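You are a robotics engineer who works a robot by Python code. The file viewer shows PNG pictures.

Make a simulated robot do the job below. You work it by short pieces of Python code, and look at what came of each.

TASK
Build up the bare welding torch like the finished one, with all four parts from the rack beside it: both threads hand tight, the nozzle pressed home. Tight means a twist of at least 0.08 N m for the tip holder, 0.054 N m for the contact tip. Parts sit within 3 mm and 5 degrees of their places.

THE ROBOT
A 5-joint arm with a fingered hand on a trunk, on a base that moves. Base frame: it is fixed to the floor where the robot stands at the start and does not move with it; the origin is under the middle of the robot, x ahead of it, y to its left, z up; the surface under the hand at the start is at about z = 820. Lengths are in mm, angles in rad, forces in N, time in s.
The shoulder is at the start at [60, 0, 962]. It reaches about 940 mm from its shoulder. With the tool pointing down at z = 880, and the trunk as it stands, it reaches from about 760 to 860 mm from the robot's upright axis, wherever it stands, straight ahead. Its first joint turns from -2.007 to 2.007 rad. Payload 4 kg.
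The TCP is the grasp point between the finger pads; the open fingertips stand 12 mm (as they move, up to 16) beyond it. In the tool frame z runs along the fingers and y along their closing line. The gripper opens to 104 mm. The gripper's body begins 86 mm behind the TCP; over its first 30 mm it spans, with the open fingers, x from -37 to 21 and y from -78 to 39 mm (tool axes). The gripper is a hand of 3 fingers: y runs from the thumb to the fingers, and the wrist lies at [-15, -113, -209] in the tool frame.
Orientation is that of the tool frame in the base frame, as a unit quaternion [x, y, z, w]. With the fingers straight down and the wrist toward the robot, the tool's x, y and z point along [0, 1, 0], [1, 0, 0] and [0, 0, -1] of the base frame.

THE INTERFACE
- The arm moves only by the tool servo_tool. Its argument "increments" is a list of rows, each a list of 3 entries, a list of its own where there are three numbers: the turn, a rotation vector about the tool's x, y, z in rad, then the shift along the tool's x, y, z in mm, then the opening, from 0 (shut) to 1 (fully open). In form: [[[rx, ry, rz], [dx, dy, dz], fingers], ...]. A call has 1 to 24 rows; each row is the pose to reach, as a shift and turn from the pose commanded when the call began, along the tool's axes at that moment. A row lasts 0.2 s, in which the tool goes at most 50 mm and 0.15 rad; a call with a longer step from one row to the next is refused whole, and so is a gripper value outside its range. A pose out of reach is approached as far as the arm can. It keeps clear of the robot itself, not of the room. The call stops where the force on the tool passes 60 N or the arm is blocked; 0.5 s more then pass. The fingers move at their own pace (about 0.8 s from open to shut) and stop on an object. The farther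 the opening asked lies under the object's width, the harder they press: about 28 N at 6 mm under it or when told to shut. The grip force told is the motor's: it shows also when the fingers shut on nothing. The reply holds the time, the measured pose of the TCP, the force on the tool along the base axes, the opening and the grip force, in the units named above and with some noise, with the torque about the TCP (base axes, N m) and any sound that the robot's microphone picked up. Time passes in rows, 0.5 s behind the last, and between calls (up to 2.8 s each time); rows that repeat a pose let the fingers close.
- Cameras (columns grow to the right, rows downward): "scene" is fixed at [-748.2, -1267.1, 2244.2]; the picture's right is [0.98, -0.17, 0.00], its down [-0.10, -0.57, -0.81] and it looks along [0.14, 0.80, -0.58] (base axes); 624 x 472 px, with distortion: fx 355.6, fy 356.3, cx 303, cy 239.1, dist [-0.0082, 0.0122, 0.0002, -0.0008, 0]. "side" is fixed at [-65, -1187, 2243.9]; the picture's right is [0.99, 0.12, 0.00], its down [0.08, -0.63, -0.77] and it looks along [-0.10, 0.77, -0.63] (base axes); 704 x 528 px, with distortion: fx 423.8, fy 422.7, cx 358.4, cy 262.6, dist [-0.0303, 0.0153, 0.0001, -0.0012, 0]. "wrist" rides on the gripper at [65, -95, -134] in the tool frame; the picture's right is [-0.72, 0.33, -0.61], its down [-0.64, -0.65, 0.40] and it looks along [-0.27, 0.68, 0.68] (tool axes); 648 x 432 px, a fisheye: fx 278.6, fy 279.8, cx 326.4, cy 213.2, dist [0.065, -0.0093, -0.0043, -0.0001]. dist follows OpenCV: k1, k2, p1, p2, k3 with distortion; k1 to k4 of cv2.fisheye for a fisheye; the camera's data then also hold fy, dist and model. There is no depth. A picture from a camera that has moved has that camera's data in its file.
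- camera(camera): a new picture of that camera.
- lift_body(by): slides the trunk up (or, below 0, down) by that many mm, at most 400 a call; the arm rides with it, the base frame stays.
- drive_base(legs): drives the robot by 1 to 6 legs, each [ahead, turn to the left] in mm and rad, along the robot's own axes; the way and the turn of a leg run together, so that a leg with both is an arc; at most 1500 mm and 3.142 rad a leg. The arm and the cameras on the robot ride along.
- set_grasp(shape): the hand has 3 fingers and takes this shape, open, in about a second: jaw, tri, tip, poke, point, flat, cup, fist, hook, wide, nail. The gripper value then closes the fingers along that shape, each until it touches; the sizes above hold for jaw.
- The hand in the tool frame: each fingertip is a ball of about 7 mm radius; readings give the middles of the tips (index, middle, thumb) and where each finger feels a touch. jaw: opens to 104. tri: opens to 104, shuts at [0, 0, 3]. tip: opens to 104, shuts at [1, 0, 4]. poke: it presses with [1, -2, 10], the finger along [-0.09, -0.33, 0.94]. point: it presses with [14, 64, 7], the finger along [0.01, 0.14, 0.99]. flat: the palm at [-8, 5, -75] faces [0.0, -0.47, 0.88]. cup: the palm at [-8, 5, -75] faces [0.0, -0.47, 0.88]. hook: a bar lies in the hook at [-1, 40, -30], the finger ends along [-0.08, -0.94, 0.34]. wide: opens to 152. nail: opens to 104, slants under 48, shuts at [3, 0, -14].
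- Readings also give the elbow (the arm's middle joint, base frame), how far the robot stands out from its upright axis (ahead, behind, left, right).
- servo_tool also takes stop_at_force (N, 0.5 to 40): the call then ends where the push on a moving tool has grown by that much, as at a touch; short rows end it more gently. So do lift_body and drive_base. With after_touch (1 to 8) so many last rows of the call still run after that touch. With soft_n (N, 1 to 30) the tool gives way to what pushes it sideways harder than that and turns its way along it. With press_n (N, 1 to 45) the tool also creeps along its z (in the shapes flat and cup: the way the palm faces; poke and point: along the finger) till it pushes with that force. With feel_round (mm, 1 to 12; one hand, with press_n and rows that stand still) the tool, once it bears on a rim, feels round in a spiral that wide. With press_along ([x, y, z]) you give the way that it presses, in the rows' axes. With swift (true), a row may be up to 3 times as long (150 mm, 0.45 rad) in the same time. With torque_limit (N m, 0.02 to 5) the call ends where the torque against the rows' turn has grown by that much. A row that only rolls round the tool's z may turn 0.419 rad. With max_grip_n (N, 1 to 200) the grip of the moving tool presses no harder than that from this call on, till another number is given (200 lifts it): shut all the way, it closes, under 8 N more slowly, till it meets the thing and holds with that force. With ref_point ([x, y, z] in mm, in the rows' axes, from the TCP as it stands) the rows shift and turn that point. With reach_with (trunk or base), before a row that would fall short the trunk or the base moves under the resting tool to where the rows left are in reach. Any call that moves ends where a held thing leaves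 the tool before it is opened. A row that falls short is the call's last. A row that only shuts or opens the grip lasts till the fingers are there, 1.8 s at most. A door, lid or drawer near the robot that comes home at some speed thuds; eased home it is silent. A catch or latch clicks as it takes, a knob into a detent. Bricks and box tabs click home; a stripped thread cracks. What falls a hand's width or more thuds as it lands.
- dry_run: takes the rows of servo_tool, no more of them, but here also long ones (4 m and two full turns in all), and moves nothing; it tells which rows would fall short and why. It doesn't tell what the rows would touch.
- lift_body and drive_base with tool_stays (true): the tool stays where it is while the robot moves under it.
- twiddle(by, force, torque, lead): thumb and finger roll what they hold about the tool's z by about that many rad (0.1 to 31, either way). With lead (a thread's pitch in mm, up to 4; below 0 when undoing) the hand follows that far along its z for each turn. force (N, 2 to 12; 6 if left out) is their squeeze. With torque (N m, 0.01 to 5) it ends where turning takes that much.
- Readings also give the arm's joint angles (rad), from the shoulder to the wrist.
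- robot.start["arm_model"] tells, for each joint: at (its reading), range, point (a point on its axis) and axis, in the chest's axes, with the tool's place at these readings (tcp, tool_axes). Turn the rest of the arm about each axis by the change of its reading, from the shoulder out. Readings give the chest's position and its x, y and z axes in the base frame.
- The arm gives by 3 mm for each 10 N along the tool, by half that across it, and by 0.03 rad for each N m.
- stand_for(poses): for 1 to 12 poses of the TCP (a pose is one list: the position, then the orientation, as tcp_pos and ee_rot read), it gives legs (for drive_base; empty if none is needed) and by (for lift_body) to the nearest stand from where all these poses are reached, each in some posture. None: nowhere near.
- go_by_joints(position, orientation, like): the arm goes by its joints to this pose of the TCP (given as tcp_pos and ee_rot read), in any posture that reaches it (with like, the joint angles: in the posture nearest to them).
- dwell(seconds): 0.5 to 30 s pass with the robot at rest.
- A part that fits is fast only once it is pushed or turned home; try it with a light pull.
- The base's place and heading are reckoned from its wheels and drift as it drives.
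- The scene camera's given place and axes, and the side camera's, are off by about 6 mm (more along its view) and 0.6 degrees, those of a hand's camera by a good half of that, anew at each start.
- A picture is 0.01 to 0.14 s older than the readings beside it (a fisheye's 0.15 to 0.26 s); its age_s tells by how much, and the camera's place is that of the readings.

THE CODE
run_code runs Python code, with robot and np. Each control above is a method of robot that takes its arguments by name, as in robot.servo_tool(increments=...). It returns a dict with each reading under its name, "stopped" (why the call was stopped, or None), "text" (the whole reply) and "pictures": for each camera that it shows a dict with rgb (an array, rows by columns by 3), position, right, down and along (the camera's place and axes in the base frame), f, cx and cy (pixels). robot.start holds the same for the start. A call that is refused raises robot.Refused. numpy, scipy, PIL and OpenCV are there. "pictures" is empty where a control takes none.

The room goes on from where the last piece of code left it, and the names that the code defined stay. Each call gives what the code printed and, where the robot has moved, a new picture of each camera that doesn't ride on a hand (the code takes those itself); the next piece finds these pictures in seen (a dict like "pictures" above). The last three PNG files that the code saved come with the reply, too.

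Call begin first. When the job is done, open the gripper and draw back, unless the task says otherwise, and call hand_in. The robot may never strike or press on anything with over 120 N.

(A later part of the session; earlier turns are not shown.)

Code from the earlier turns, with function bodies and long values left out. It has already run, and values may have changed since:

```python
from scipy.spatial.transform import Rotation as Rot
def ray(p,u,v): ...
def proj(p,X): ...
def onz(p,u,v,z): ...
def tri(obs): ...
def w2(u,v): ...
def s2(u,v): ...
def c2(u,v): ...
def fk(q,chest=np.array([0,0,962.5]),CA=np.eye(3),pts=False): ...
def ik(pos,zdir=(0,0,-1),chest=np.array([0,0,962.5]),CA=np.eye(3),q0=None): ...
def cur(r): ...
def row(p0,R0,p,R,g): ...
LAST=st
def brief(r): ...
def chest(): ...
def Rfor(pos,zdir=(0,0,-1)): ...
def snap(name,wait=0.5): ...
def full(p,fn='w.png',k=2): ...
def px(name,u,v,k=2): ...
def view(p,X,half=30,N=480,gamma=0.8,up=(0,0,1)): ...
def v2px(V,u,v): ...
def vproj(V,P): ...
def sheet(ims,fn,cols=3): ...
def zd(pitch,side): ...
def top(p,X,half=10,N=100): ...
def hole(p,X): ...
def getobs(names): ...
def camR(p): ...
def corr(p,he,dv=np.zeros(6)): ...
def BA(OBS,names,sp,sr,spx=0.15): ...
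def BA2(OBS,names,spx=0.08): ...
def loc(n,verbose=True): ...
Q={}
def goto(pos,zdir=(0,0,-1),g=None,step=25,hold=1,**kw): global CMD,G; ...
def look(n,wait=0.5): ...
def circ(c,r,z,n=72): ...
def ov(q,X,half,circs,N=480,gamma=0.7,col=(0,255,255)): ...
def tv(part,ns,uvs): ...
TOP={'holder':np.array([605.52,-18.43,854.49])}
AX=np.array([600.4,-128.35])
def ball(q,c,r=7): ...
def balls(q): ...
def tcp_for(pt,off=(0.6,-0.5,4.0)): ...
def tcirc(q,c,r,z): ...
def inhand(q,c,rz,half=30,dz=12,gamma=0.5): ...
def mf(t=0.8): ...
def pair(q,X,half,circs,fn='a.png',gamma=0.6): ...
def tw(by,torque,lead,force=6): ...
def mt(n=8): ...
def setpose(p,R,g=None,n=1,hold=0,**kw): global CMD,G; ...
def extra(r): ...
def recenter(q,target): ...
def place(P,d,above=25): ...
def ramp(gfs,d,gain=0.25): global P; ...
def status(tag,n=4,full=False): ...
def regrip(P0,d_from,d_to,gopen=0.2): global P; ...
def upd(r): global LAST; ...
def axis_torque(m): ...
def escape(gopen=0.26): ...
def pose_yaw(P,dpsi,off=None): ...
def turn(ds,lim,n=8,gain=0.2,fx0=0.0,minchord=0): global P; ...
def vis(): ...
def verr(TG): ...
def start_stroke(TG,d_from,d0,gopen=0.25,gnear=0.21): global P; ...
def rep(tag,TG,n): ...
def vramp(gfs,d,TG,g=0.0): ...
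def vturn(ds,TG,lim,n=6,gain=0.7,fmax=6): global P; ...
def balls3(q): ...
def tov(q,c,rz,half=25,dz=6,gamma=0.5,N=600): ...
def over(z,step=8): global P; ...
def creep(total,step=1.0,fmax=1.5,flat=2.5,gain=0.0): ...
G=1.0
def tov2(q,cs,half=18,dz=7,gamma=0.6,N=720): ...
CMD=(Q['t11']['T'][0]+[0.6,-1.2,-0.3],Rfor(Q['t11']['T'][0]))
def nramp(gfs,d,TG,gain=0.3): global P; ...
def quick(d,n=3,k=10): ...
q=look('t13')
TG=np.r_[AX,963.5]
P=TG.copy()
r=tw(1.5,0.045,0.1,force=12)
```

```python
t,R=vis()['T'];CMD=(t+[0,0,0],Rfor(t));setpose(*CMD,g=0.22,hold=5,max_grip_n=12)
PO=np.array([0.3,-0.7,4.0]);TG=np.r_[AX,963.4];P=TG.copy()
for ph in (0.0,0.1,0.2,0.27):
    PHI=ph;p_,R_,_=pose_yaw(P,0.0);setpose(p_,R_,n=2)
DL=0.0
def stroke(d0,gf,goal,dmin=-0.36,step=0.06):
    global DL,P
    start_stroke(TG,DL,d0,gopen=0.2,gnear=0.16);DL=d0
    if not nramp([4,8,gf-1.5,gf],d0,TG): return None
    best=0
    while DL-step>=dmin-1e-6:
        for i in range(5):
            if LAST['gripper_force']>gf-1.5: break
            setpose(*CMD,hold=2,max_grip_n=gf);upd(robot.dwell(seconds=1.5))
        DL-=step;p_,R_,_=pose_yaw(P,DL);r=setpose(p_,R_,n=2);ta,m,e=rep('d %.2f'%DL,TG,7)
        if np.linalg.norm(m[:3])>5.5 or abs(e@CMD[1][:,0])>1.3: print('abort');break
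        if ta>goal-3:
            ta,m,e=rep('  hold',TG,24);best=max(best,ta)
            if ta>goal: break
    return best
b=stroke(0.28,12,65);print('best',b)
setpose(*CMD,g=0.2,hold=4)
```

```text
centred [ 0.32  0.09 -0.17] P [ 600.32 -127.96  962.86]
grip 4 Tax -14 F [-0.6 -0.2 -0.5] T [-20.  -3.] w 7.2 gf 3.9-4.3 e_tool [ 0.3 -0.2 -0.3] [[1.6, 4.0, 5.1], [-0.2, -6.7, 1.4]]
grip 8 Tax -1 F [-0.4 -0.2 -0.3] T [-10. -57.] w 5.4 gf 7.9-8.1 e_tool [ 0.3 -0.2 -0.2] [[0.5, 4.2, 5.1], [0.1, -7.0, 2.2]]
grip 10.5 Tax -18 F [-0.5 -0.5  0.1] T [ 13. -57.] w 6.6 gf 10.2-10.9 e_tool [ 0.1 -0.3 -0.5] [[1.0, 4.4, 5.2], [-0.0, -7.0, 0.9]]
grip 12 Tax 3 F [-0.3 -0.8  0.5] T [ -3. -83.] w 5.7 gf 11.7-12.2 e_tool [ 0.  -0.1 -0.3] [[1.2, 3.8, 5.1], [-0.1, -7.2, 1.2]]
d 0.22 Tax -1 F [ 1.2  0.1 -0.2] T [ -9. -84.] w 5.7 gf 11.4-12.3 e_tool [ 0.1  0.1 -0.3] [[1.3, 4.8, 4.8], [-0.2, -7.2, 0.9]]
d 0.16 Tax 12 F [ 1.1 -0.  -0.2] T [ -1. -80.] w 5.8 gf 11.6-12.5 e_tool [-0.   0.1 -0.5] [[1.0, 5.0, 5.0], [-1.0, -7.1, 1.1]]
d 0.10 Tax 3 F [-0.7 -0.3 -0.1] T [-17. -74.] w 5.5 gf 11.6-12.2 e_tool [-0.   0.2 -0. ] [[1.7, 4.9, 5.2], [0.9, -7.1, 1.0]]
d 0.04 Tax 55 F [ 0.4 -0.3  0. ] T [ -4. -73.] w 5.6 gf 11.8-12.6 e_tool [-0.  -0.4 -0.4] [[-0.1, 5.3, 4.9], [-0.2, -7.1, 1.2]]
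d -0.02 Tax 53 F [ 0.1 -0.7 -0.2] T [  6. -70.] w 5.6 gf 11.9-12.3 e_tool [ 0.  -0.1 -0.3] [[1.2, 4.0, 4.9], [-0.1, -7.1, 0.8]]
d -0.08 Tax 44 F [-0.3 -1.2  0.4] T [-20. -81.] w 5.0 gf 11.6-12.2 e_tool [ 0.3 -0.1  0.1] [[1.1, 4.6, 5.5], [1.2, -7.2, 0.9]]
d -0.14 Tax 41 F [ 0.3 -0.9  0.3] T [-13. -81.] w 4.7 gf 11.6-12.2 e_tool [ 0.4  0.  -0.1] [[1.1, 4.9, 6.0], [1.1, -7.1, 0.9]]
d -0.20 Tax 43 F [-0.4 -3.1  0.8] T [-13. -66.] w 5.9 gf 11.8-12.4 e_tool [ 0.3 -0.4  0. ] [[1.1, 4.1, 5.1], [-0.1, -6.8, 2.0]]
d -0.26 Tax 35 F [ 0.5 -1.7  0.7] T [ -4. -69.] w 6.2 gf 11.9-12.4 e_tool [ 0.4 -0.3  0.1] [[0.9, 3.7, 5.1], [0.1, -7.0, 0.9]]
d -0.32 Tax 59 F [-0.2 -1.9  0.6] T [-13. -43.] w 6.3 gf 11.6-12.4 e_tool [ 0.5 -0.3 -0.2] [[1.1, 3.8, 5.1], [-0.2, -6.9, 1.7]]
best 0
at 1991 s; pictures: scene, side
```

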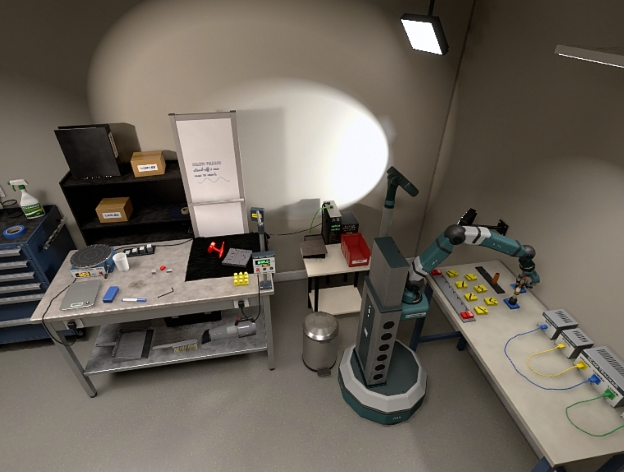

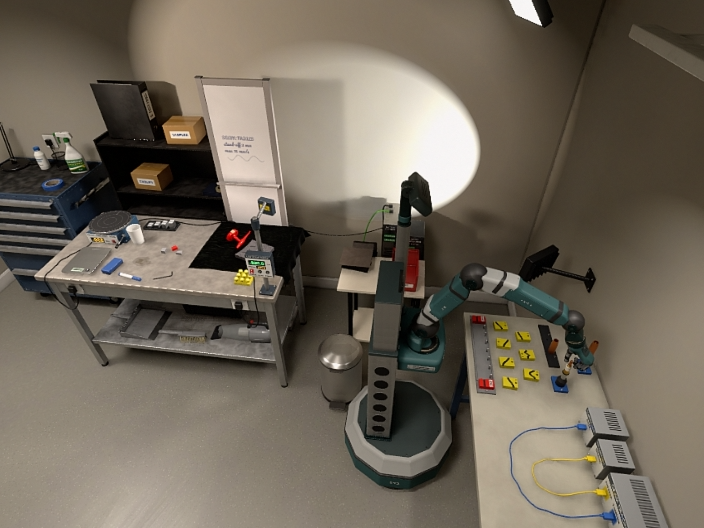

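```python
def stroke(d0,gf,goal,dmin=-0.36,step=0.05,push=0.0):
    global DL,P
    start_stroke(TG,DL,d0,gopen=0.2,gnear=0.16);DL=d0
    if not nramp([4,8,gf-1.5,gf],d0,TG,gain=0.2): return None
    P=P+push*np.r_[CMD[1][:2,1],0]
    best=0
    while DL-step>=dmin-1e-6:
        for i in range(4):
            if LAST['gripper_force']>gf-1.5: break
            setpose(*CMD,hold=2,max_grip_n=gf);upd(robot.dwell(seconds=1.5))
        DL-=step;p_,R_,_=pose_yaw(P,DL);r=setpose(p_,R_,n=2);ta,m,e=rep('d %.2f'%DL,TG,6)
        if np.linalg.norm(m[:3])>7 or abs(e@CMD[1][:,0])>1.2: print('abort');break
        if ta>goal-5:
            ta,m,e=rep('  hold',TG,24);best=max(best,ta)
            if ta>goal: break
    return best
PO=np.array([0.2,-0.7,4.0])
b=stroke(0.2,13,63,push=0.8);print('best',b)
setpose(*CMD,g=0.2,hold=4)
```

```text
centred [-0.41  0.69 -0.  ] P [ 599.6  -127.65  962.87]
grip 4 Tax 10 F [-0.1 -0.5  0.1] T [13.  0.] w 6.8 gf 3.9-4.3 e_tool [-0.4  0.3 -0.6] [[0.8, 4.5, 4.6], [0.3, -5.9, 0.7]]
grip 8 Tax -14 F [-0.5 -0.2 -0.1] T [-17. -37.] w 6.6 gf 7.9-8.7 e_tool [-0.3  0.4 -0.5] [[0.7, 4.9, 4.6], [-0.0, -6.0, 1.3]]
grip 11.5 Tax 10 F [-0.9 -1.2  0.5] T [ 10. -60.] w 6.5 gf 10.9-11.6 e_tool [-0.4  0.5 -0.7] [[1.3, 4.9, 5.0], [0.9, -6.1, 0.9]]
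grip 13 Tax -18 F [-0.9 -0.5  0.1] T [  7. -60.] w 5.4 gf 13.3-13.4 e_tool [-0.3  0.4 -0.6] [[1.1, 4.7, 4.7], [0.0, -5.8, 2.3]]
d 0.15 Tax 10 F [-0.9 -1.1 -0.2] T [ -3. -63.] w 4.8 gf 12.5-13.6 e_tool [ 0.1  0.1 -0.5] [[1.8, 5.0, 5.0], [1.0, -6.2, 2.2]]
d 0.10 Tax 28 F [-0.1 -0.8  0.1] T [ -8. -57.] w 4.8 gf 12.4-13.6 e_tool [-0.   0.2 -0.5] [[0.9, 5.1, 4.9], [1.0, -6.0, 2.3]]
d 0.05 Tax 35 F [ 0.1 -1.7  0.4] T [-10. -65.] w 5.4 gf 5.5-13.2 e_tool [ 0.1  0.3 -0.3] [[0.9, 4.9, 5.4], [0.7, -5.7, 2.0]]
d 0.00 Tax 39 F [ 1.6 -0.4  0.2] T [ -2. -37.] w 7.0 gf 5.5-6.2 e_tool [-0.3  0.3 -0.5] [[-0.0, 4.9, 5.0], [0.1, -6.4, 0.6]]
d -0.05 Tax 1 F [ 1.4 -1.6  0. ] T [ -7. -35.] w 7.2 gf 6.0-10.7 e_tool [-0.6  0.1 -0.9] [[0.0, 5.0, 4.9], [0.3, -6.3, 1.8]]
d -0.10 Tax 29 F [ 2.4 -0.9 -0.1] T [-13. -93.] w 5.6 gf 12.5-13.1 e_tool [-1.   0.2 -0.8] [[-0.1, 4.9, 5.2], [-0.1, -6.1, 2.2]]
d -0.15 Tax 32 F [ 2.2 -1.3  0.6] T [-20. -73.] w 5.5 gf 12.8-13.7 e_tool [-1.   0.3 -0.6] [[0.0, 4.6, 5.0], [-0.2, -5.9, 2.1]]
d -0.20 Tax 27 F [ 2.  -1.8  0.6] T [-13. -72.] w 5.5 gf 12.3-13.5 e_tool [-0.6 -0.1 -0.8] [[0.8, 4.8, 4.8], [0.0, -5.9, 1.8]]
d -0.25 Tax 63 F [ 2.2 -1.5  0.6] T [ -7. -65.] w 5.6 gf 12.1-13.3 e_tool [-0.5  0.3 -0.5] [[1.2, 4.8, 5.0], [0.1, -6.2, 2.3]]
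  hold Tax 44 F [ 1.4 -1.6  0.6] T [-22. -74.] w 5.6 gf 12.5-13.7 e_tool [-0.5  0.3 -0.4] [[1.1, 4.9, 5.0], [0.7, -6.0, 2.1]]
d -0.30 Tax 41 F [ 1.8 -2.   0.8] T [-17. -67.] w 6.4 gf 12.6-13.2 e_tool [-0.8  0.  -0.9] [[-0.1, 4.9, 4.9], [1.1, -6.1, 1.9]]
d -0.35 Tax 69 F [ 1.6 -2.1  1. ] T [-55. -80.] w 6.5 gf 12.4-13.5 e_tool [-0.5  0.1 -0.9] [[0.1, 5.0, 4.9], [0.9, -6.9, 1.4]]
  hold Tax 46 F [ 1.6 -2.3  0.9] T [-26. -74.] w 6.2 gf 12.4-13.5 e_tool [-0.6 -0.  -0.8] [[0.0, 4.9, 5.0], [0.9, -7.0, 0.8]]
best 45.65843210525566
at 2094 s; pictures: scene, side
```

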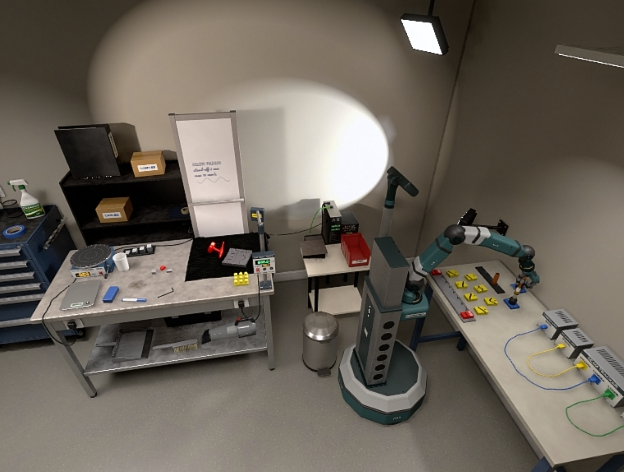

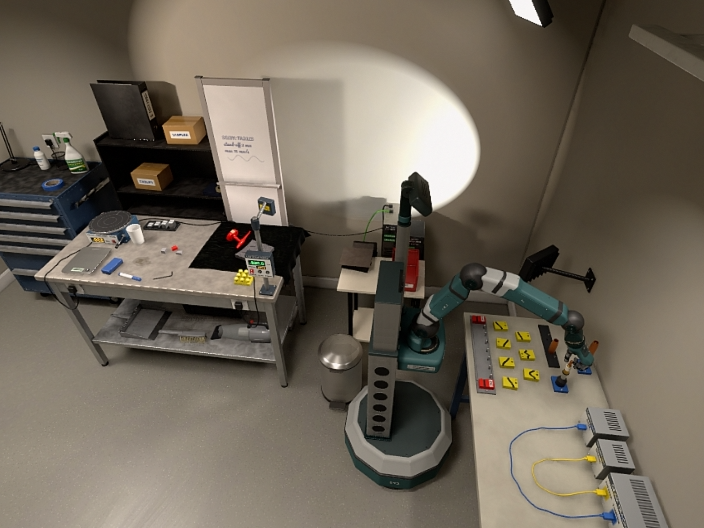

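```python
def sweep(d0,d1,n,**kw):
    global CMD,DL
    p0,R0=CMD;rows=[];poses=[]
    for d in np.linspace(d0,d1,n+1)[1:]:
        p_,R_,_=pose_yaw(P,d);rows.append(row(p0,R0,p_,R_,float(G)));poses.append((p_,R_))
    r=upd(robot.servo_tool(increments=rows,**kw))
    if r['stopped']:
        R=cur(r)[1];k=np.argmin([np.linalg.norm(Rot.from_matrix(R.T@q[1]).as_rotvec()) for q in poses]);DL=np.linspace(d0,d1,n+1)[1:][k];CMD=cur(r)
    else: CMD=poses[-1];DL=d1
    print('sweep',d0,'->',round(DL,2),'stopped:',r['stopped'],'T',r['wrist_torque'],'F',r['contact_force'],'gf',r['gripper_force'],'w',r['width'])
    return r
r=sweep(DL,0.2,12,torque_limit=0.02)   # fingers open: free air
r=sweep(DL,-0.3,12,torque_limit=0.02)
```

```text
sweep -0.35 -> 0.2 stopped: None T [0.0, 0.0, -0.01] F [-0.7, 1.0, 0.0] gf 0.1 w 21.5
sweep 0.2 -> -0.3 stopped: None T [-0.01, 0.02, 0.0] F [-0.5, -0.3, -0.6] gf 0.1 w 21.5
at 2099 s; pictures: scene, side
```

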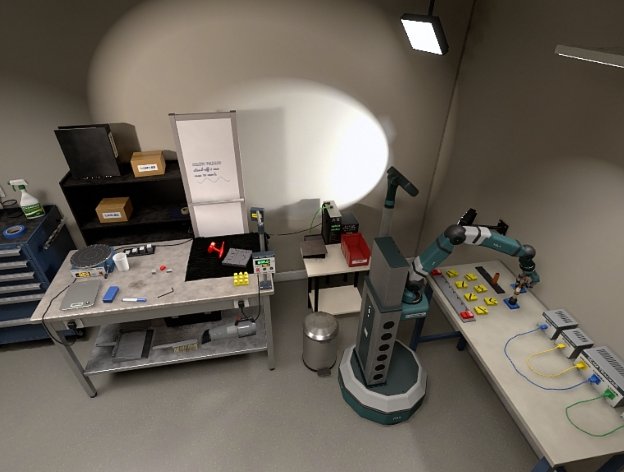

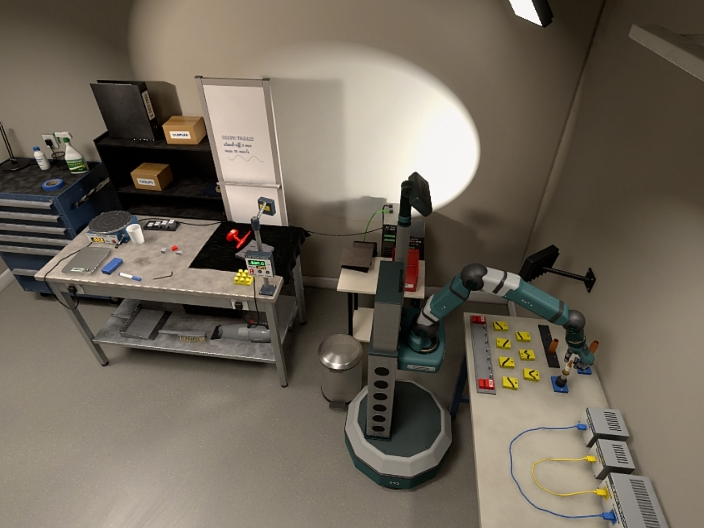

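```python
def cstroke(d0,d1,gf,lim,n=14):
    start_stroke(TG,DL,d0,gopen=0.2,gnear=0.16)
    if not nramp([4,8,gf-1.5,gf],d0,TG,gain=0.2): return None
    p_,R_,_=pose_yaw(P,d0);setpose(p_,R_)
    for i in range(5):
        upd(robot.dwell(seconds=1.0))
        if LAST['gripper_force']>gf-1.5: break
        setpose(*CMD,hold=2,max_grip_n=gf)
    r=sweep(d0,d1,n,torque_limit=lim)
    rep('  after',TG,8)
    return r
PO=np.array([0.3,-0.7,4.0])
r=cstroke(0.22,-0.3,13,0.07)
rr=setpose(*CMD,g=0.2,hold=4);print(verr(TG))
```

```text
centred [ 0.25  0.42 -0.51] P [ 599.73 -127.36  963.22]
grip 4 Tax 3 F [-0.4 -0.7 -1. ] T [-10. -17.] w 9.8 gf 3.5-4.0 e_tool [-0.5 -0.2 -0. ] [[0.8, 4.0, 5.0], [0.1, -7.1, 1.1]]
grip 8 Tax 2 F [-1.  -0.3  0.1] T [ 10. -37.] w 9.8 gf 7.7-8.2 e_tool [-0.4 -0.2 -0. ] [[0.8, 4.1, 5.3], [-0.2, -6.8, 1.3]]
grip 11.5 Tax -7 F [-0.4 -0.7  0. ] T [ 10. -43.] w 9.1 gf 11.2-11.5 e_tool [-0.4 -0.1 -0.1] [[1.0, 4.2, 4.1], [-0.2, -6.5, 0.6]]
grip 13 Tax -14 F [-0.4 -0.9  0.2] T [-17. -73.] w 8.3 gf 12.9-13.2 e_tool [-0.5 -0.2 -0.1] [[1.0, 4.1, 5.0], [0.0, -6.7, 1.2]]
sweep 0.22 -> -0.3 stopped: None T [-0.03, -0.08, 0.08] F [2.2, 0.7, 0.1] gf 12.8 w 7.2
  after Tax 53 F [2.  0.4 0.2] T [-21. -78.] w 7.7 gf 12.4-13.6 e_tool [-0.5  0.2  0.1] [[1.0, 4.3, 4.2], [-0.4, -6.7, 0.9]]
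[ 0.09 -0.33 -0.1 ]
at 2130 s; pictures: scene, side
```

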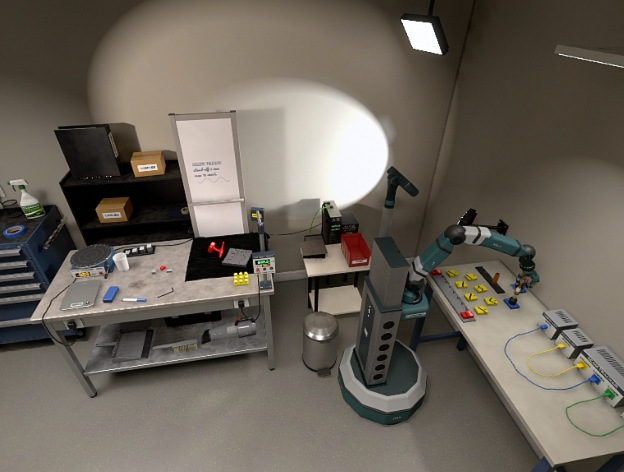

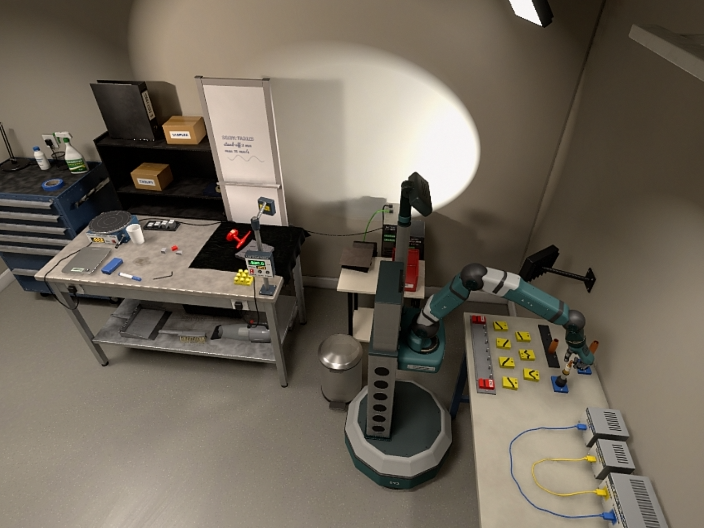

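```python
def cstroke(d0,d1,gfs,lim,n=14):
    start_stroke(TG,DL,d0,gopen=0.2,gnear=0.16);gf=gfs[-1]
    if not nramp(gfs,d0,TG,gain=0.15): return None
    p_,R_,_=pose_yaw(P,d0);setpose(p_,R_)
    for i in range(5):
        upd(robot.dwell(seconds=1.0))
        if LAST['gripper_force']>gf-1.5: break
        setpose(*CMD,hold=2,max_grip_n=gf)
    r=sweep(d0,d1,n,torque_limit=lim)
    ta,m,e=rep('  after',TG,4)
    if np.linalg.norm(m[:3])<6: rep('  after',TG,12)
    return r
PO=np.array([0.5,-0.7,4.0])
r=cstroke(0.22,-0.3,[4,8,12,14,15],0.07,n=12)
if LAST['width']>2: rr=setpose(*CMD,g=0.2,hold=4);print(verr(TG))
```

```text
centred [-0.15  0.03 -0.3 ] P [ 599.26 -127.76  963.55]
grip 4 Tax 19 F [-0.8  0.2 -1. ] T [-10. -13.] w 7.4 gf 3.9-4.4 e_tool [-0.   0.6  0.5] [[1.3, 4.9, 5.0], [-0.1, -5.9, 2.4]]
grip 8 Tax -11 F [-1.   0.3 -0.6] T [ 10. -33.] w 6.4 gf 8.0-8.5 e_tool [0.1 0.6 0.6] [[1.6, 4.9, 5.5], [0.1, -5.8, 1.2]]
grip 12 Tax -9 F [-1.9 -0.2 -0.8] T [ -3. -60.] w 5.8 gf 11.7-12.4 e_tool [0.1 0.7 0.6] [[2.2, 4.6, 5.2], [1.2, -6.3, 1.2]]
grip 14 Tax 22 F [-1.2 -0.4  0.3] T [ 20. -77.] w 5.2 gf 13.9-14.3 e_tool [-0.1  0.6  0.8] [[0.8, 4.9, 5.0], [1.0, -5.9, 2.2]]
grip 15 Tax -7 F [-0.5  0.2  0. ] T [ -3. -73.] w 5.7 gf 14.9-15.1 e_tool [-0.2  0.5  0.7] [[1.2, 5.3, 5.0], [-0.2, -5.7, 1.9]]
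sweep 0.22 -> -0.3 stopped: None T [-0.04, -0.09, 0.02] F [0.0, 0.9, 0.1] gf 15.2 w 6.1
  after Tax 41 F [ 0.6 -1.1  0.5] T [ -8. -75.] w 4.8 gf 14.8-15.5 e_tool [0.8 0.3 0.6] [[2.3, 3.6, 5.1], [-0.2, -6.6, 0.4]]
  after Tax 70 F [-1.1 -1.6  0.3] T [-23. -76.] w 6.6 gf 14.3-15.7 e_tool [0.1 0.1 0.4] [[1.6, 4.7, 5.2], [0.9, -6.5, 0.8]]
[-0.02  0.47 -0.15]
at 2163 s; pictures: scene, side
```

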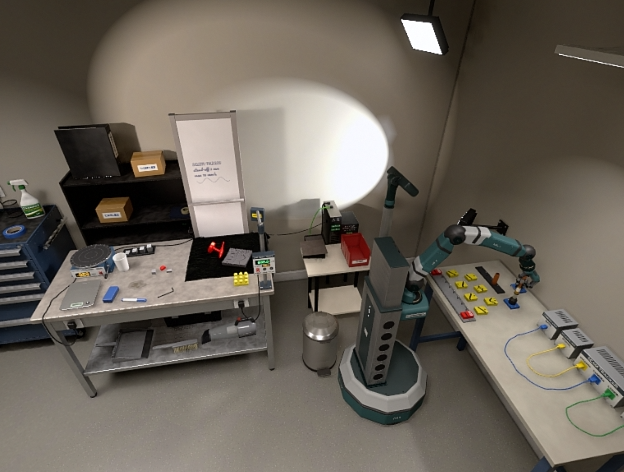

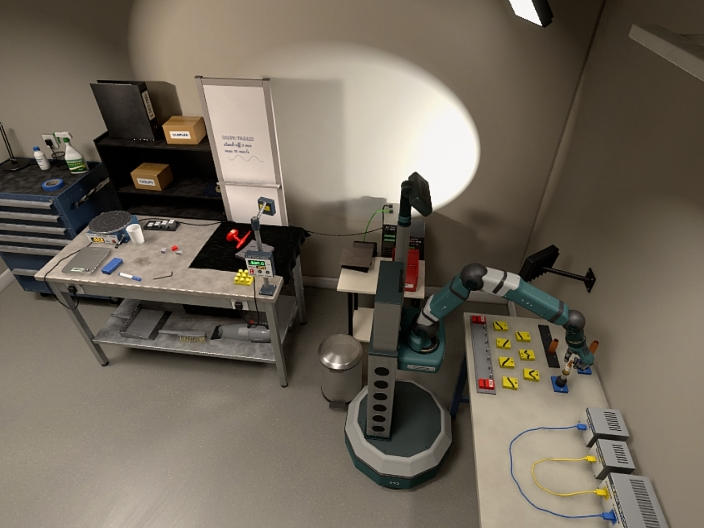

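```python
def cstroke2(d0,gfs,lim,goal):
    global DL
    start_stroke(TG,DL,d0,gopen=0.2,gnear=0.16);gf=gfs[-1];DL=d0
    if not nramp(gfs,d0,TG,gain=0.15): return None
    p_,R_,_=pose_yaw(P,d0);setpose(p_,R_)
    best=0
    for d1 in (-0.08,-0.18,-0.28,-0.36):
        for i in range(4):
            upd(robot.dwell(seconds=1.0))
            if LAST['gripper_force']>gf-1.5: break
            setpose(*CMD,hold=2,max_grip_n=gf)
        r=sweep(DL,d1,max(2,int(round((DL-d1)/0.04))),torque_limit=lim)
        ta,m,e=rep('  after',TG,6)
        if np.linalg.norm(m[:3])>6 or abs(e@CMD[1][:,0])>1.3: print('abort');break
        if ta>goal-8 or r['stopped']:
            ta,m,e=rep('  hold',TG,30);best=max(best,ta)
            if ta>goal or r['stopped']: break
    return best
b=cstroke2(0.22,[4,8,12,14,15],0.08,64);print('best',b)
if LAST['width']>2: rr=setpose(*CMD,g=0.2,hold=4);print(verr(TG))
```

```text
STOP stopped in row 1: the held thing left the tool; the commanded pose is now the measured one
centred [-0.14 -0.06 -0.08] P [ 599.85 -128.5   963.21]
grip 4 Tax -1 F [-0.4  0.9 -0.3] T [  7. -23.] w 6.8 gf 4.2-4.5 e_tool [-0.2  0.3 -0.1] [[1.3, 5.1, 5.9], [0.3, -7.1, 0.7]]
grip 8 Tax 3 F [-0.5  0.8 -0.2] T [  3. -37.] w 6.1 gf 7.5-7.9 e_tool [-0.2  0.2 -0.1] [[1.2, 4.9, 4.6], [-0.2, -6.9, 1.3]]
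grip 12 Tax -27 F [-0.2  0.6 -0.1] T [-20. -47.] w 5.6 gf 11.7-12.2 e_tool [ 0.1 -0.  -0.1] [[1.9, 4.9, 4.9], [0.2, -7.3, 1.9]]
grip 14 Tax -7 F [-0.3  0.4 -0.4] T [ 23. -90.] w 3.8 gf 13.8-14.5 e_tool [-0.1 -0.   0.1] [[1.1, 4.0, 4.9], [0.0, -7.4, 2.2]]
grip 15 Tax -1 F [16.6 -7.7  0.4] T [43. 10.] w 0.0 gf 14.9-15.3 e_tool [-6.2  3.7 -1.4] [[-0.1, 1.4, 2.0], [-2.9, -3.8, 0.6]]
best None
at 2185 s; pictures: scene, side
```

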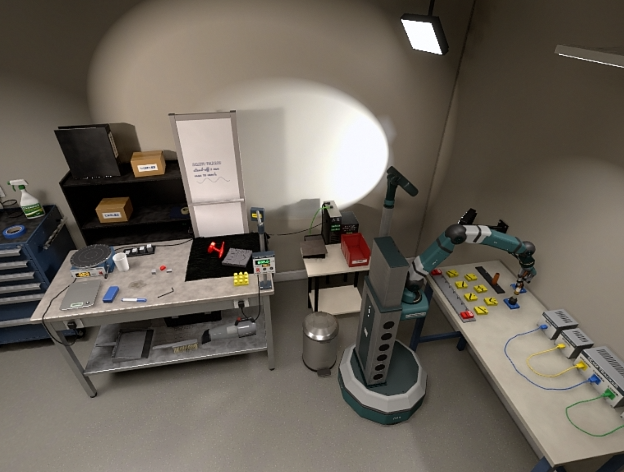

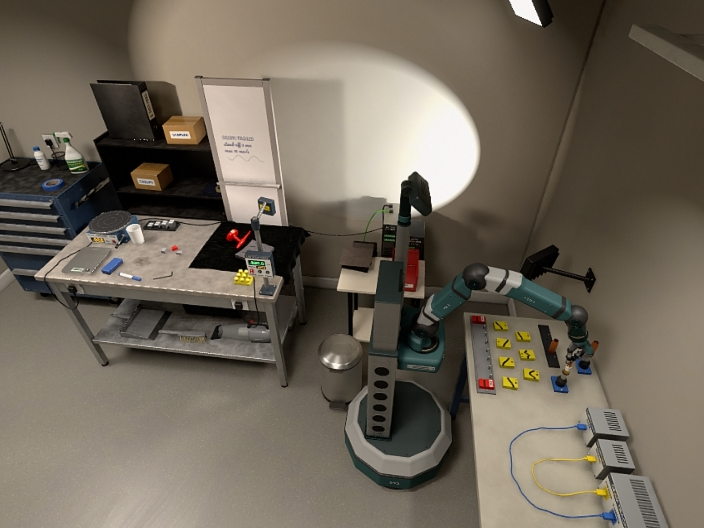

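```python
def escape():
    for i in range(4):
        m=mt(1);print(m[:3])
        if np.linalg.norm(m[:3])<1.0: break
        setpose(CMD[0]+np.clip(0.5*m[:3],-7,7),CMD[1],n=2)
    r=setpose(CMD[0]+[0,0,32],CMD[1],n=7,hold=1,stop_at_force=5);brief(r)
    if r['stopped']: r=setpose(CMD[0]+[0,0,20],CMD[1],n=5,hold=1,stop_at_force=5);brief(r)
escape()
q=look('t14');im=ov(q,[*AX,962],35,[circ(AX,7,952.3),circ(AX,5,970)],600,0.5)
assert q['T'][0][2]>992
r=setpose(CMD[0]+[0,0,4],CMD[1],g=0.22,n=2,hold=6,max_grip_n=12)
goto((545,-185,1005));r=goto((545,-185,935),zd(0.5,0));q2=look('s8')
sheet([im,ov(q2,[*AX,950],35,[circ(AX,7,952.3),circ(AX,3,977)],600,0.7)],'a.png',2)
```

```text
[-7.   17.32 -0.09]
[-4.96 -0.6  -0.09]
[-2.85 -0.31  0.03]
[-2.23  1.12 -0.33]
STOP stopped in row 1: the held thing left the tool; the commanded pose is now the measured one
{'stopped': None, 'tcp_pos': [592.7, -121.2, 997.7], 'ee_rot': [0.709, 0.691, -0.125, -0.066], 'contact_force': [0.3, -0.6, 0.0], 'wrist_torque': [0.0, -0.01, -0.04], 'width': 0.0, 'gripper_force': 15.2, 'fingertips': [[3.4, -10.3, -1.9], [-9.6, -2.7, -53.7], [-6.3, 4.1, -0.8]]}
t14 DFBGE vis [ 593.24 -121.3   998.02] sd [0.17 0.17 0.19] z [-270.41  -78.92] read [ 592.6 -121.3  997.5] cmd [ 591.7 -120.8  998.9] cost 2.9
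s8 B vis [ 545.53 -184.71  933.32] sd [0.22 0.13 0.53] z [475.58  -0.18] read [ 545.9 -184.5  933.5] cmd [ 545. -185.  935.] cost 2.0
at 2199 s; pictures: scene, side, a.png
```

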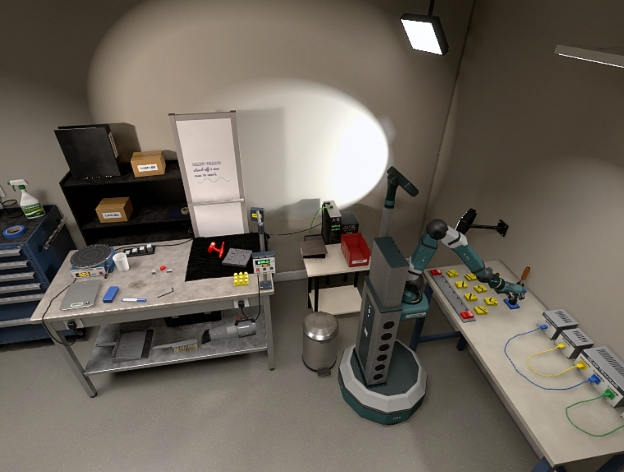

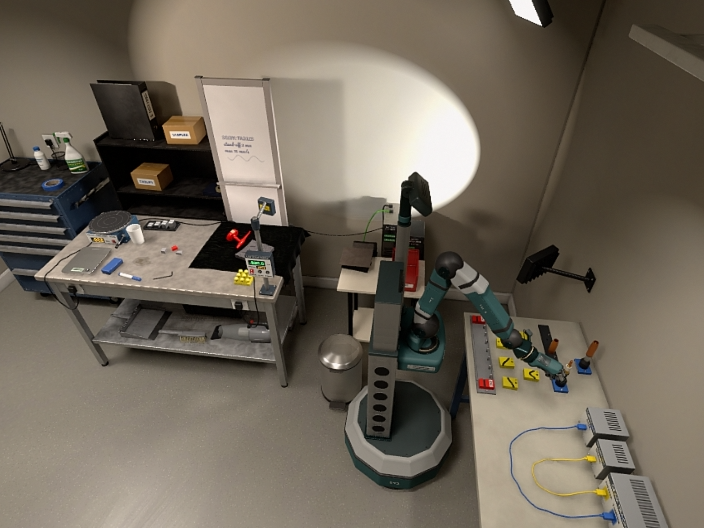

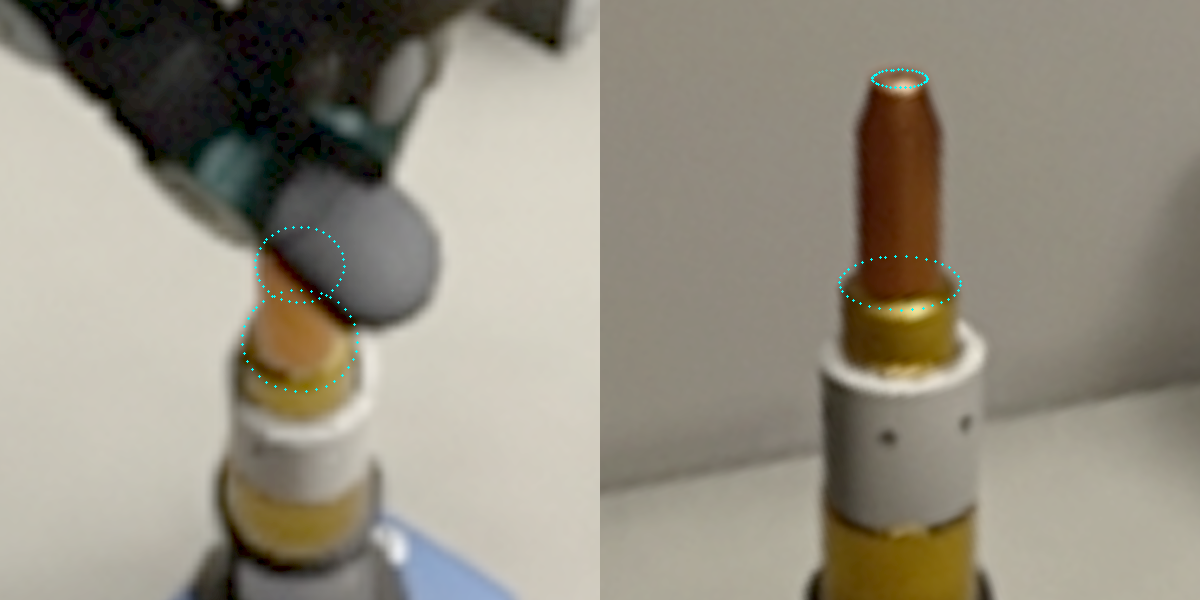

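```python
goto((545,-185,1005))
GB=0.035
def nramp(gfs,d,TG,gain=0.3):
    global P
    for gf in gfs:
        p_,R_,_=pose_yaw(P,d);r=setpose(p_,R_,g=GB,hold=4,max_grip_n=gf);ta,m,e=rep('grip %g'%gf,TG,3)
        if np.linalg.norm(m[:3])>6: return False
        P=P+np.clip(gain*m[:3],-0.8,0.8)
    return True
PHI=0.27;PO=np.array([0.6,-0.7,4.0]);TG=np.r_[AX,963.4];P=TG+[0,0,1.0]
r=place(P,0.22,above=38);brief(r);DL=0.22
start_stroke(TG,DL,0.22,gopen=0.2,gnear=0.16)
ok=nramp([4,8,12,14],0.22,TG,gain=0.15)
```

```text
{'stopped': None, 'tcp_pos': [602.1, -129.0, 966.7], 'ee_rot': [0.709, 0.69, -0.128, -0.064], 'contact_force': [-0.2, -0.1, 0.5], 'wrist_torque': [-0.01, 0.0, -0.03], 'width': 20.8, 'gripper_force': 0.0, 'fingertips': [[-0.4, 18.1, 4.5], [-8.7, -4.4, -47.2], [-0.3, -18.5, 3.1]]}
centred [ 0.07 -0.04 -0.35] P [ 598.81 -128.05  963.38]
grip 4 Tax -1 F [-0.4 -1.2  0.3] T [ -3. -20.] w 9.0 gf 3.4-4.2 e_tool [-0.1  0.1 -0.7] [[2.0, 4.9, 5.4], [-0.3, -7.5, 0.7]]
grip 8 Tax -17 F [-0.3 -1.1  0.3] T [  0. -33.] w 8.7 gf 7.8-8.5 e_tool [-0.1  0.1 -0.8] [[0.7, 4.7, 4.8], [-0.2, -5.6, 0.8]]
grip 12 Tax -17 F [-0.2 -0.7 -0.1] T [  3. -43.] w 7.6 gf 11.6-12.1 e_tool [-0.   0.2 -0.8] [[1.2, 5.8, 3.7], [0.0, -6.1, 1.7]]
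grip 14 Tax -7 F [-0.5 -0.6 -0.3] T [-13. -77.] w 7.4 gf 14.1-14.6 e_tool [ 0.4  0.6 -0.7] [[2.1, 5.4, 4.8], [0.1, -6.2, 0.9]]
at 2222 s; pictures: scene, side
```

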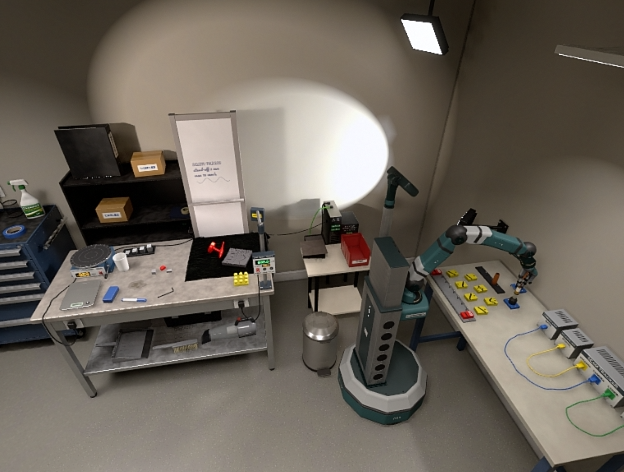

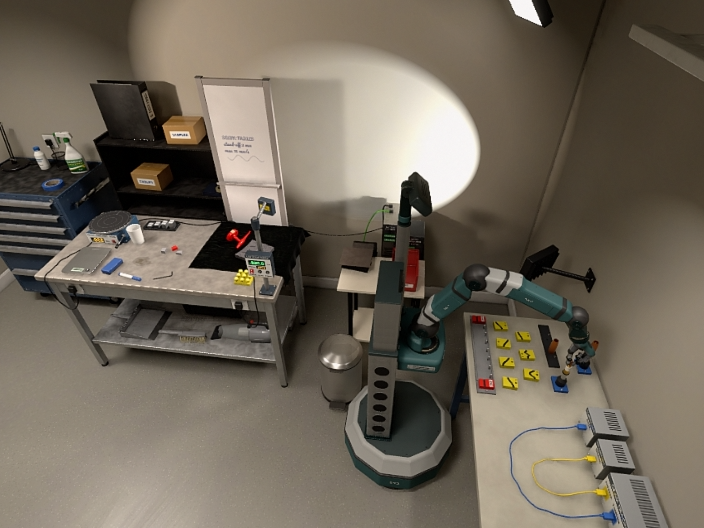

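```python
def stages(ds,gf,lim,goal):
    best=0
    for d1 in ds:
        for i in range(3):
            if LAST['gripper_force']>gf-2: break
            setpose(*CMD,hold=2,max_grip_n=gf);upd(robot.dwell(seconds=1.0))
        r=sweep(DL,d1,max(2,int(round((DL-d1)/0.04))),torque_limit=lim)
        ta,m,e=rep('  after',TG,8)
        if np.linalg.norm(m[:3])>6.5 or abs(e@CMD[1][:,0])>1.4: print('abort');break
        if ta>goal-10 or r['stopped']:
            ta,m,e=rep('  hold',TG,30);best=max(best,ta)
            if ta>goal or r['stopped']: break
    return best
b=stages((0.06,-0.06,-0.14,-0.22,-0.30,-0.36),14,0.08,62);print('best',b)
if LAST['width']>2: rr=setpose(*CMD,g=0.2,hold=4);print(verr(TG))
```

```text
sweep 0.22 -> 0.06 stopped: None T [-0.05, -0.09, 0.01] F [-0.8, 0.1, 0.3] gf 14.3 w 7.4
  after Tax 22 F [ 0.5 -0.1 -0.2] T [ -4. -54.] w 8.0 gf 13.8-14.4 e_tool [-0.1  0.6 -0.9] [[1.0, 4.6, 4.2], [0.8, -5.9, 1.5]]
sweep 0.06 -> -0.06 stopped: None T [0.01, -0.04, 0.06] F [-2.2, -1.4, 0.0] gf 14.0 w 8.1
  after Tax 57 F [-0.9 -0.5 -0. ] T [-15. -65.] w 8.1 gf 13.6-14.3 e_tool [ 0.1  0.3 -1. ] [[1.1, 5.1, 4.2], [0.9, -5.9, 0.9]]
  hold Tax 59 F [-1.7 -0.8  0.2] T [ -5. -67.] w 8.8 gf 13.4-14.4 e_tool [ 0.4  0.3 -1.3] [[1.1, 5.0, 4.0], [0.9, -6.0, 0.9]]
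sweep -0.06 -> -0.14 stopped: None T [-0.01, -0.07, 0.09] F [-1.3, 0.0, -0.3] gf 13.9 w 8.9
  after Tax 54 F [-0.2 -1.2  0.3] T [-25. -76.] w 8.0 gf 13.2-14.4 e_tool [ 0.5  0.3 -1. ] [[0.9, 4.8, 3.7], [1.1, -5.8, 0.9]]
  hold Tax 53 F [-0.2 -1.1  0.3] T [-18. -71.] w 8.0 gf 13.5-14.8 e_tool [ 0.5  0.3 -1. ] [[1.1, 4.9, 3.9], [1.0, -6.0, 1.0]]
sweep -0.14 -> -0.22 stopped: None T [0.0, -0.08, 0.08] F [-1.0, 1.5, 0.3] gf 14.3 w 7.9
  after Tax 57 F [ 0.  -2.   0.7] T [-24. -69.] w 8.7 gf 13.6-14.5 e_tool [-0.1  0.6 -0.9] [[1.0, 5.0, 4.2], [0.2, -6.3, 0.9]]
  hold Tax 54 F [-0.8 -2.   0.4] T [-25. -67.] w 8.9 gf 13.4-14.7 e_tool [ 0.2  0.5 -1. ] [[1.1, 4.9, 4.0], [0.4, -5.9, 1.0]]
sweep -0.22 -> -0.3 stopped: None T [0.0, -0.12, 0.07] F [-1.0, 0.9, 0.0] gf 14.1 w 8.9
  after Tax 62 F [ 1.6 -2.2  0.8] T [-28. -80.] w 8.5 gf 13.6-14.2 e_tool [ 0.4  0.6 -0.8] [[0.8, 4.8, 3.9], [0.0, -6.1, 1.0]]
  hold Tax 67 F [ 0.6 -1.3  0.6] T [-20. -73.] w 8.0 gf 13.4-14.6 e_tool [ 0.6  0.5 -0.5] [[1.0, 4.9, 3.9], [1.0, -6.0, 0.9]]
best 67.40581335413687
[0.48 0.19 0.64]
at 2310 s; pictures: scene, side
```

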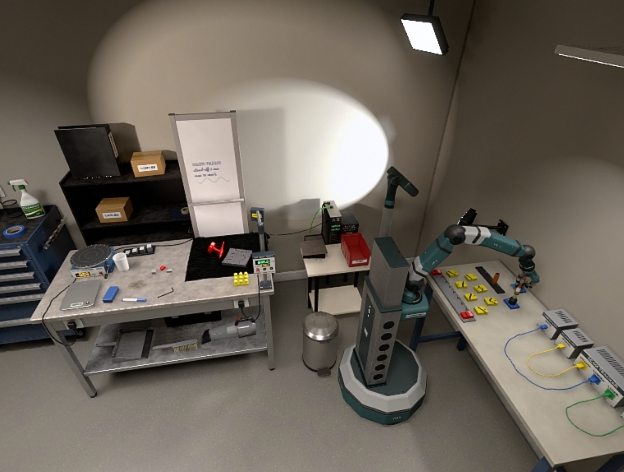

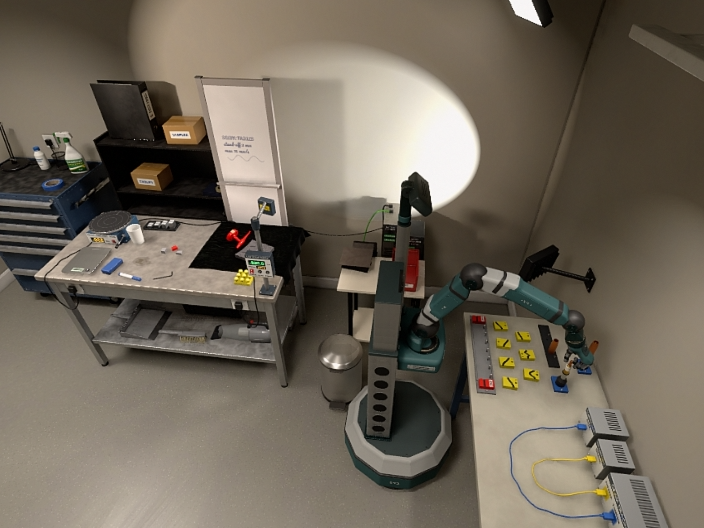

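```python
r=setpose(*CMD,g=0.26,hold=3);r=setpose(CMD[0]+[0,0,40],CMD[1],n=8,stop_at_force=3);brief(r)
PHI=0.0
goto((560,-100,1020));goto((560,20,1000));upd(robot.set_grasp(shape='tri'));G=1.0;setpose(*CMD,g=0.42,hold=5,max_grip_n=10)
PO=np.array([0.25,0.3,4.0])
Nz=TOP['noz'];TG=np.r_[Nz[:2],871.0]
P=np.r_[Nz[:2],925.0]
goto(tcp_for(P,PO),step=15,stop_at_force=3);q=look('n0');e=recenter(q,[*Nz[:2],925]);print(e)
P=TG+e
r=goto(tcp_for(P,PO),step=6,stop_at_force=2.5);brief(r);q=look('n1');print(recenter(q,TG))
cs=[circ(Nz,10,Nz[2]),circ(Nz,12,827.5)]
sheet([ov(Q['n0'],Nz-[0,0,25],50,cs,600,0.5),ov(q,Nz-[0,0,25],50,cs+balls3(q),600,0.5)],'a.png',2)
```

```text
{'stopped': None, 'tcp_pos': [599.1, -129.9, 1006.1], 'ee_rot': [0.87, 0.469, -0.008, -0.15], 'contact_force': [-0.5, 0.1, -0.3], 'wrist_torque': [-0.01, 0.0, 0.0], 'width': 24.4, 'gripper_force': 0.1, 'fingertips': [[0.1, 19.9, 3.4], [-9.1, -2.9, -46.5], [-0.7, -22.3, 2.7]]}
n0 D vis [604.15  34.17 927.48] sd [0.13 0.14 0.56] z [-1.56  0.64] read [604.7  34.5 927.1] cmd [602.41  33.95 929.  ] cost 0.9
[-1.73 -0.22  1.52]
{'stopped': None, 'tcp_pos': [601.7, 34.3, 875.3], 'ee_rot': [0.695, 0.719, 0.0, -0.001], 'contact_force': [0.2, -0.2, -0.3], 'wrist_torque': [0.0, -0.04, 0.0], 'width': 43.5, 'gripper_force': 0.1, 'fingertips': [[9.1, 29.6, 4.1], [-8.9, 28.8, 4.5], [0.2, -30.2, 3.2]]}
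n1 D vis [601.44  34.23 875.47] sd [0.1  0.11 0.56] z [-1.    1.16] read [601.8  34.2 875.5] cmd [600.68  33.73 876.52] cost 0.8
[ 0.98 -0.29 -0.47]
at 2327 s; pictures: scene, side, a.png
```

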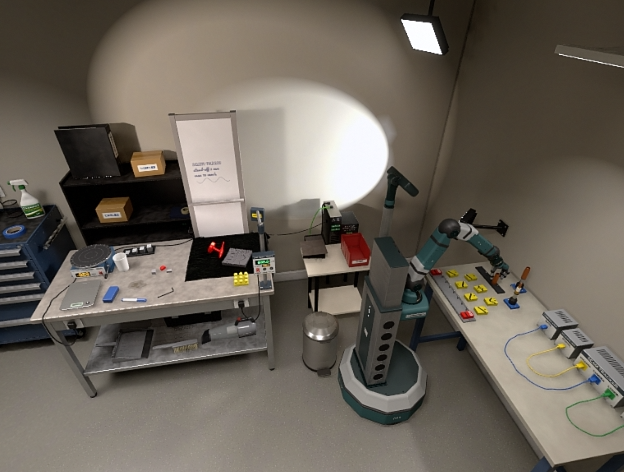

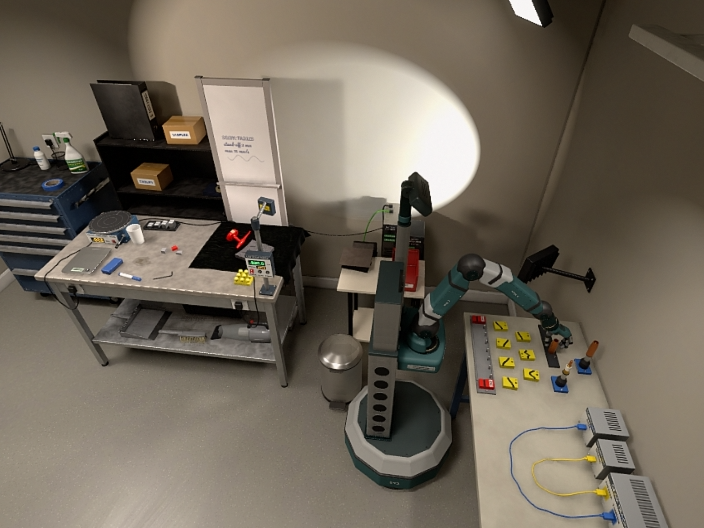

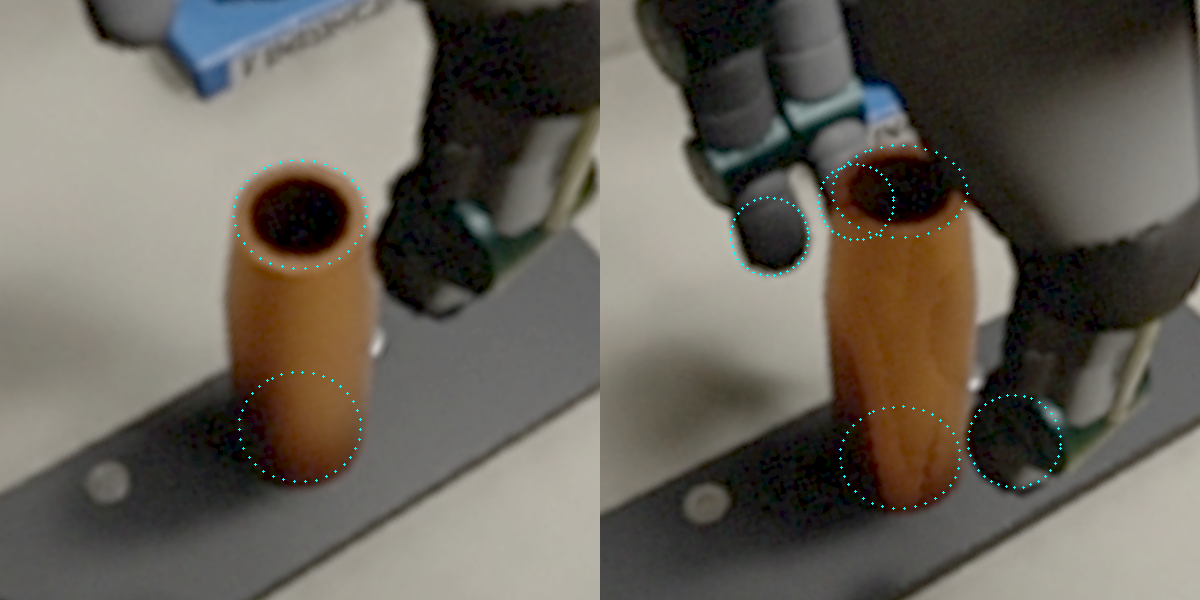

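```python
setpose(CMD[0]+[0.9,-0.3,-0.3],CMD[1],g=0.31,hold=4)
r=setpose(*CMD,g=0.0,hold=7,max_grip_n=5);m=status('held',2,True)
r=setpose(*CMD,g=0.0,hold=4,max_grip_n=10);m=status('held',2,True)
q=look('n2');t,R=q['T'];print('rack axis in tool',R.T@(np.r_[Nz[:2],827.3]-t),R.T@(Nz-t))
r=goto(CMD[0]+[0,0,16],step=3,stop_at_force=6);m=status('up',1,True)
r=goto([580,20,1050],step=15);
r=goto([540,-195,1050],step=16);q=look('n3');m=status('there',4,True)
c=(0.25,0.4)
cs=[(c,10,-25),(c,12,47.6)]
sheet([tov2(Q[n],cs,half=42,dz=14,N=720) for n in ('n2','n3')],'a.png',2)
```

```text
held Ftool [-0.43 -0.57 -0.27] T [ -5.  15. -35.] w 17.0 5.1 tips [[9.3, 16.8, 4.1], [-9.7, 15.2, 3.7], [-0.1, -18.0, 2.1]] touch [[8.3, 11.0, 3.6], [-4.8, 11.4, 3.5], [0.5, -12.8, 3.0]]
held Ftool [ 0.05 -0.44 -0.13] T [  0. -25.   0.] w 17.9 9.9 tips [[9.3, 16.8, 4.1], [-9.7, 15.2, 3.7], [-0.1, -18.0, 2.1]] touch [[7.5, 12.5, 3.4], [-5.3, 11.2, 3.5], [1.0, -11.5, 3.0]]
n2 D vis [602.35  33.04 875.12] sd [0.1  0.11 0.56] z [-1.23  0.73] read [601.9  33.1 875.4] cmd [601.58  33.43 876.22] cost 1.3
rack axis in tool [ 1.12  0.45 47.82] [  1.17   0.36 -24.84]
up Ftool [ 0.18 -0.15  1.22] T [20. 20. 20.] w 17.9 9.9 tips [[9.3, 16.8, 4.1], [-9.7, 15.2, 3.7], [0.9, -16.6, 4.0]] touch [[9.6, 11.7, 3.3], [-5.1, 11.2, 3.8], [1.0, -11.6, 2.6]]
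n3 FBGE vis [ 541.37 -196.03 1050.2 ] sd [0.22 0.22 0.25] z [-1.66  1.07] read [ 540.6 -196.7 1050.3] cmd [ 540. -195. 1050.] cost 6.0
there Ftool [-0.05  0.02  1.23] T [18. 10. -2.] w 14.8 10.0 tips [[9.1, 16.6, 4.0], [-8.4, 14.3, 4.2], [0.8, -17.7, 2.6]] touch [[8.0, 12.1, 3.5], [-5.3, 11.1, 4.2], [2.1, -11.8, 2.5]]
at 2346 s; pictures: scene, side, a.png
```

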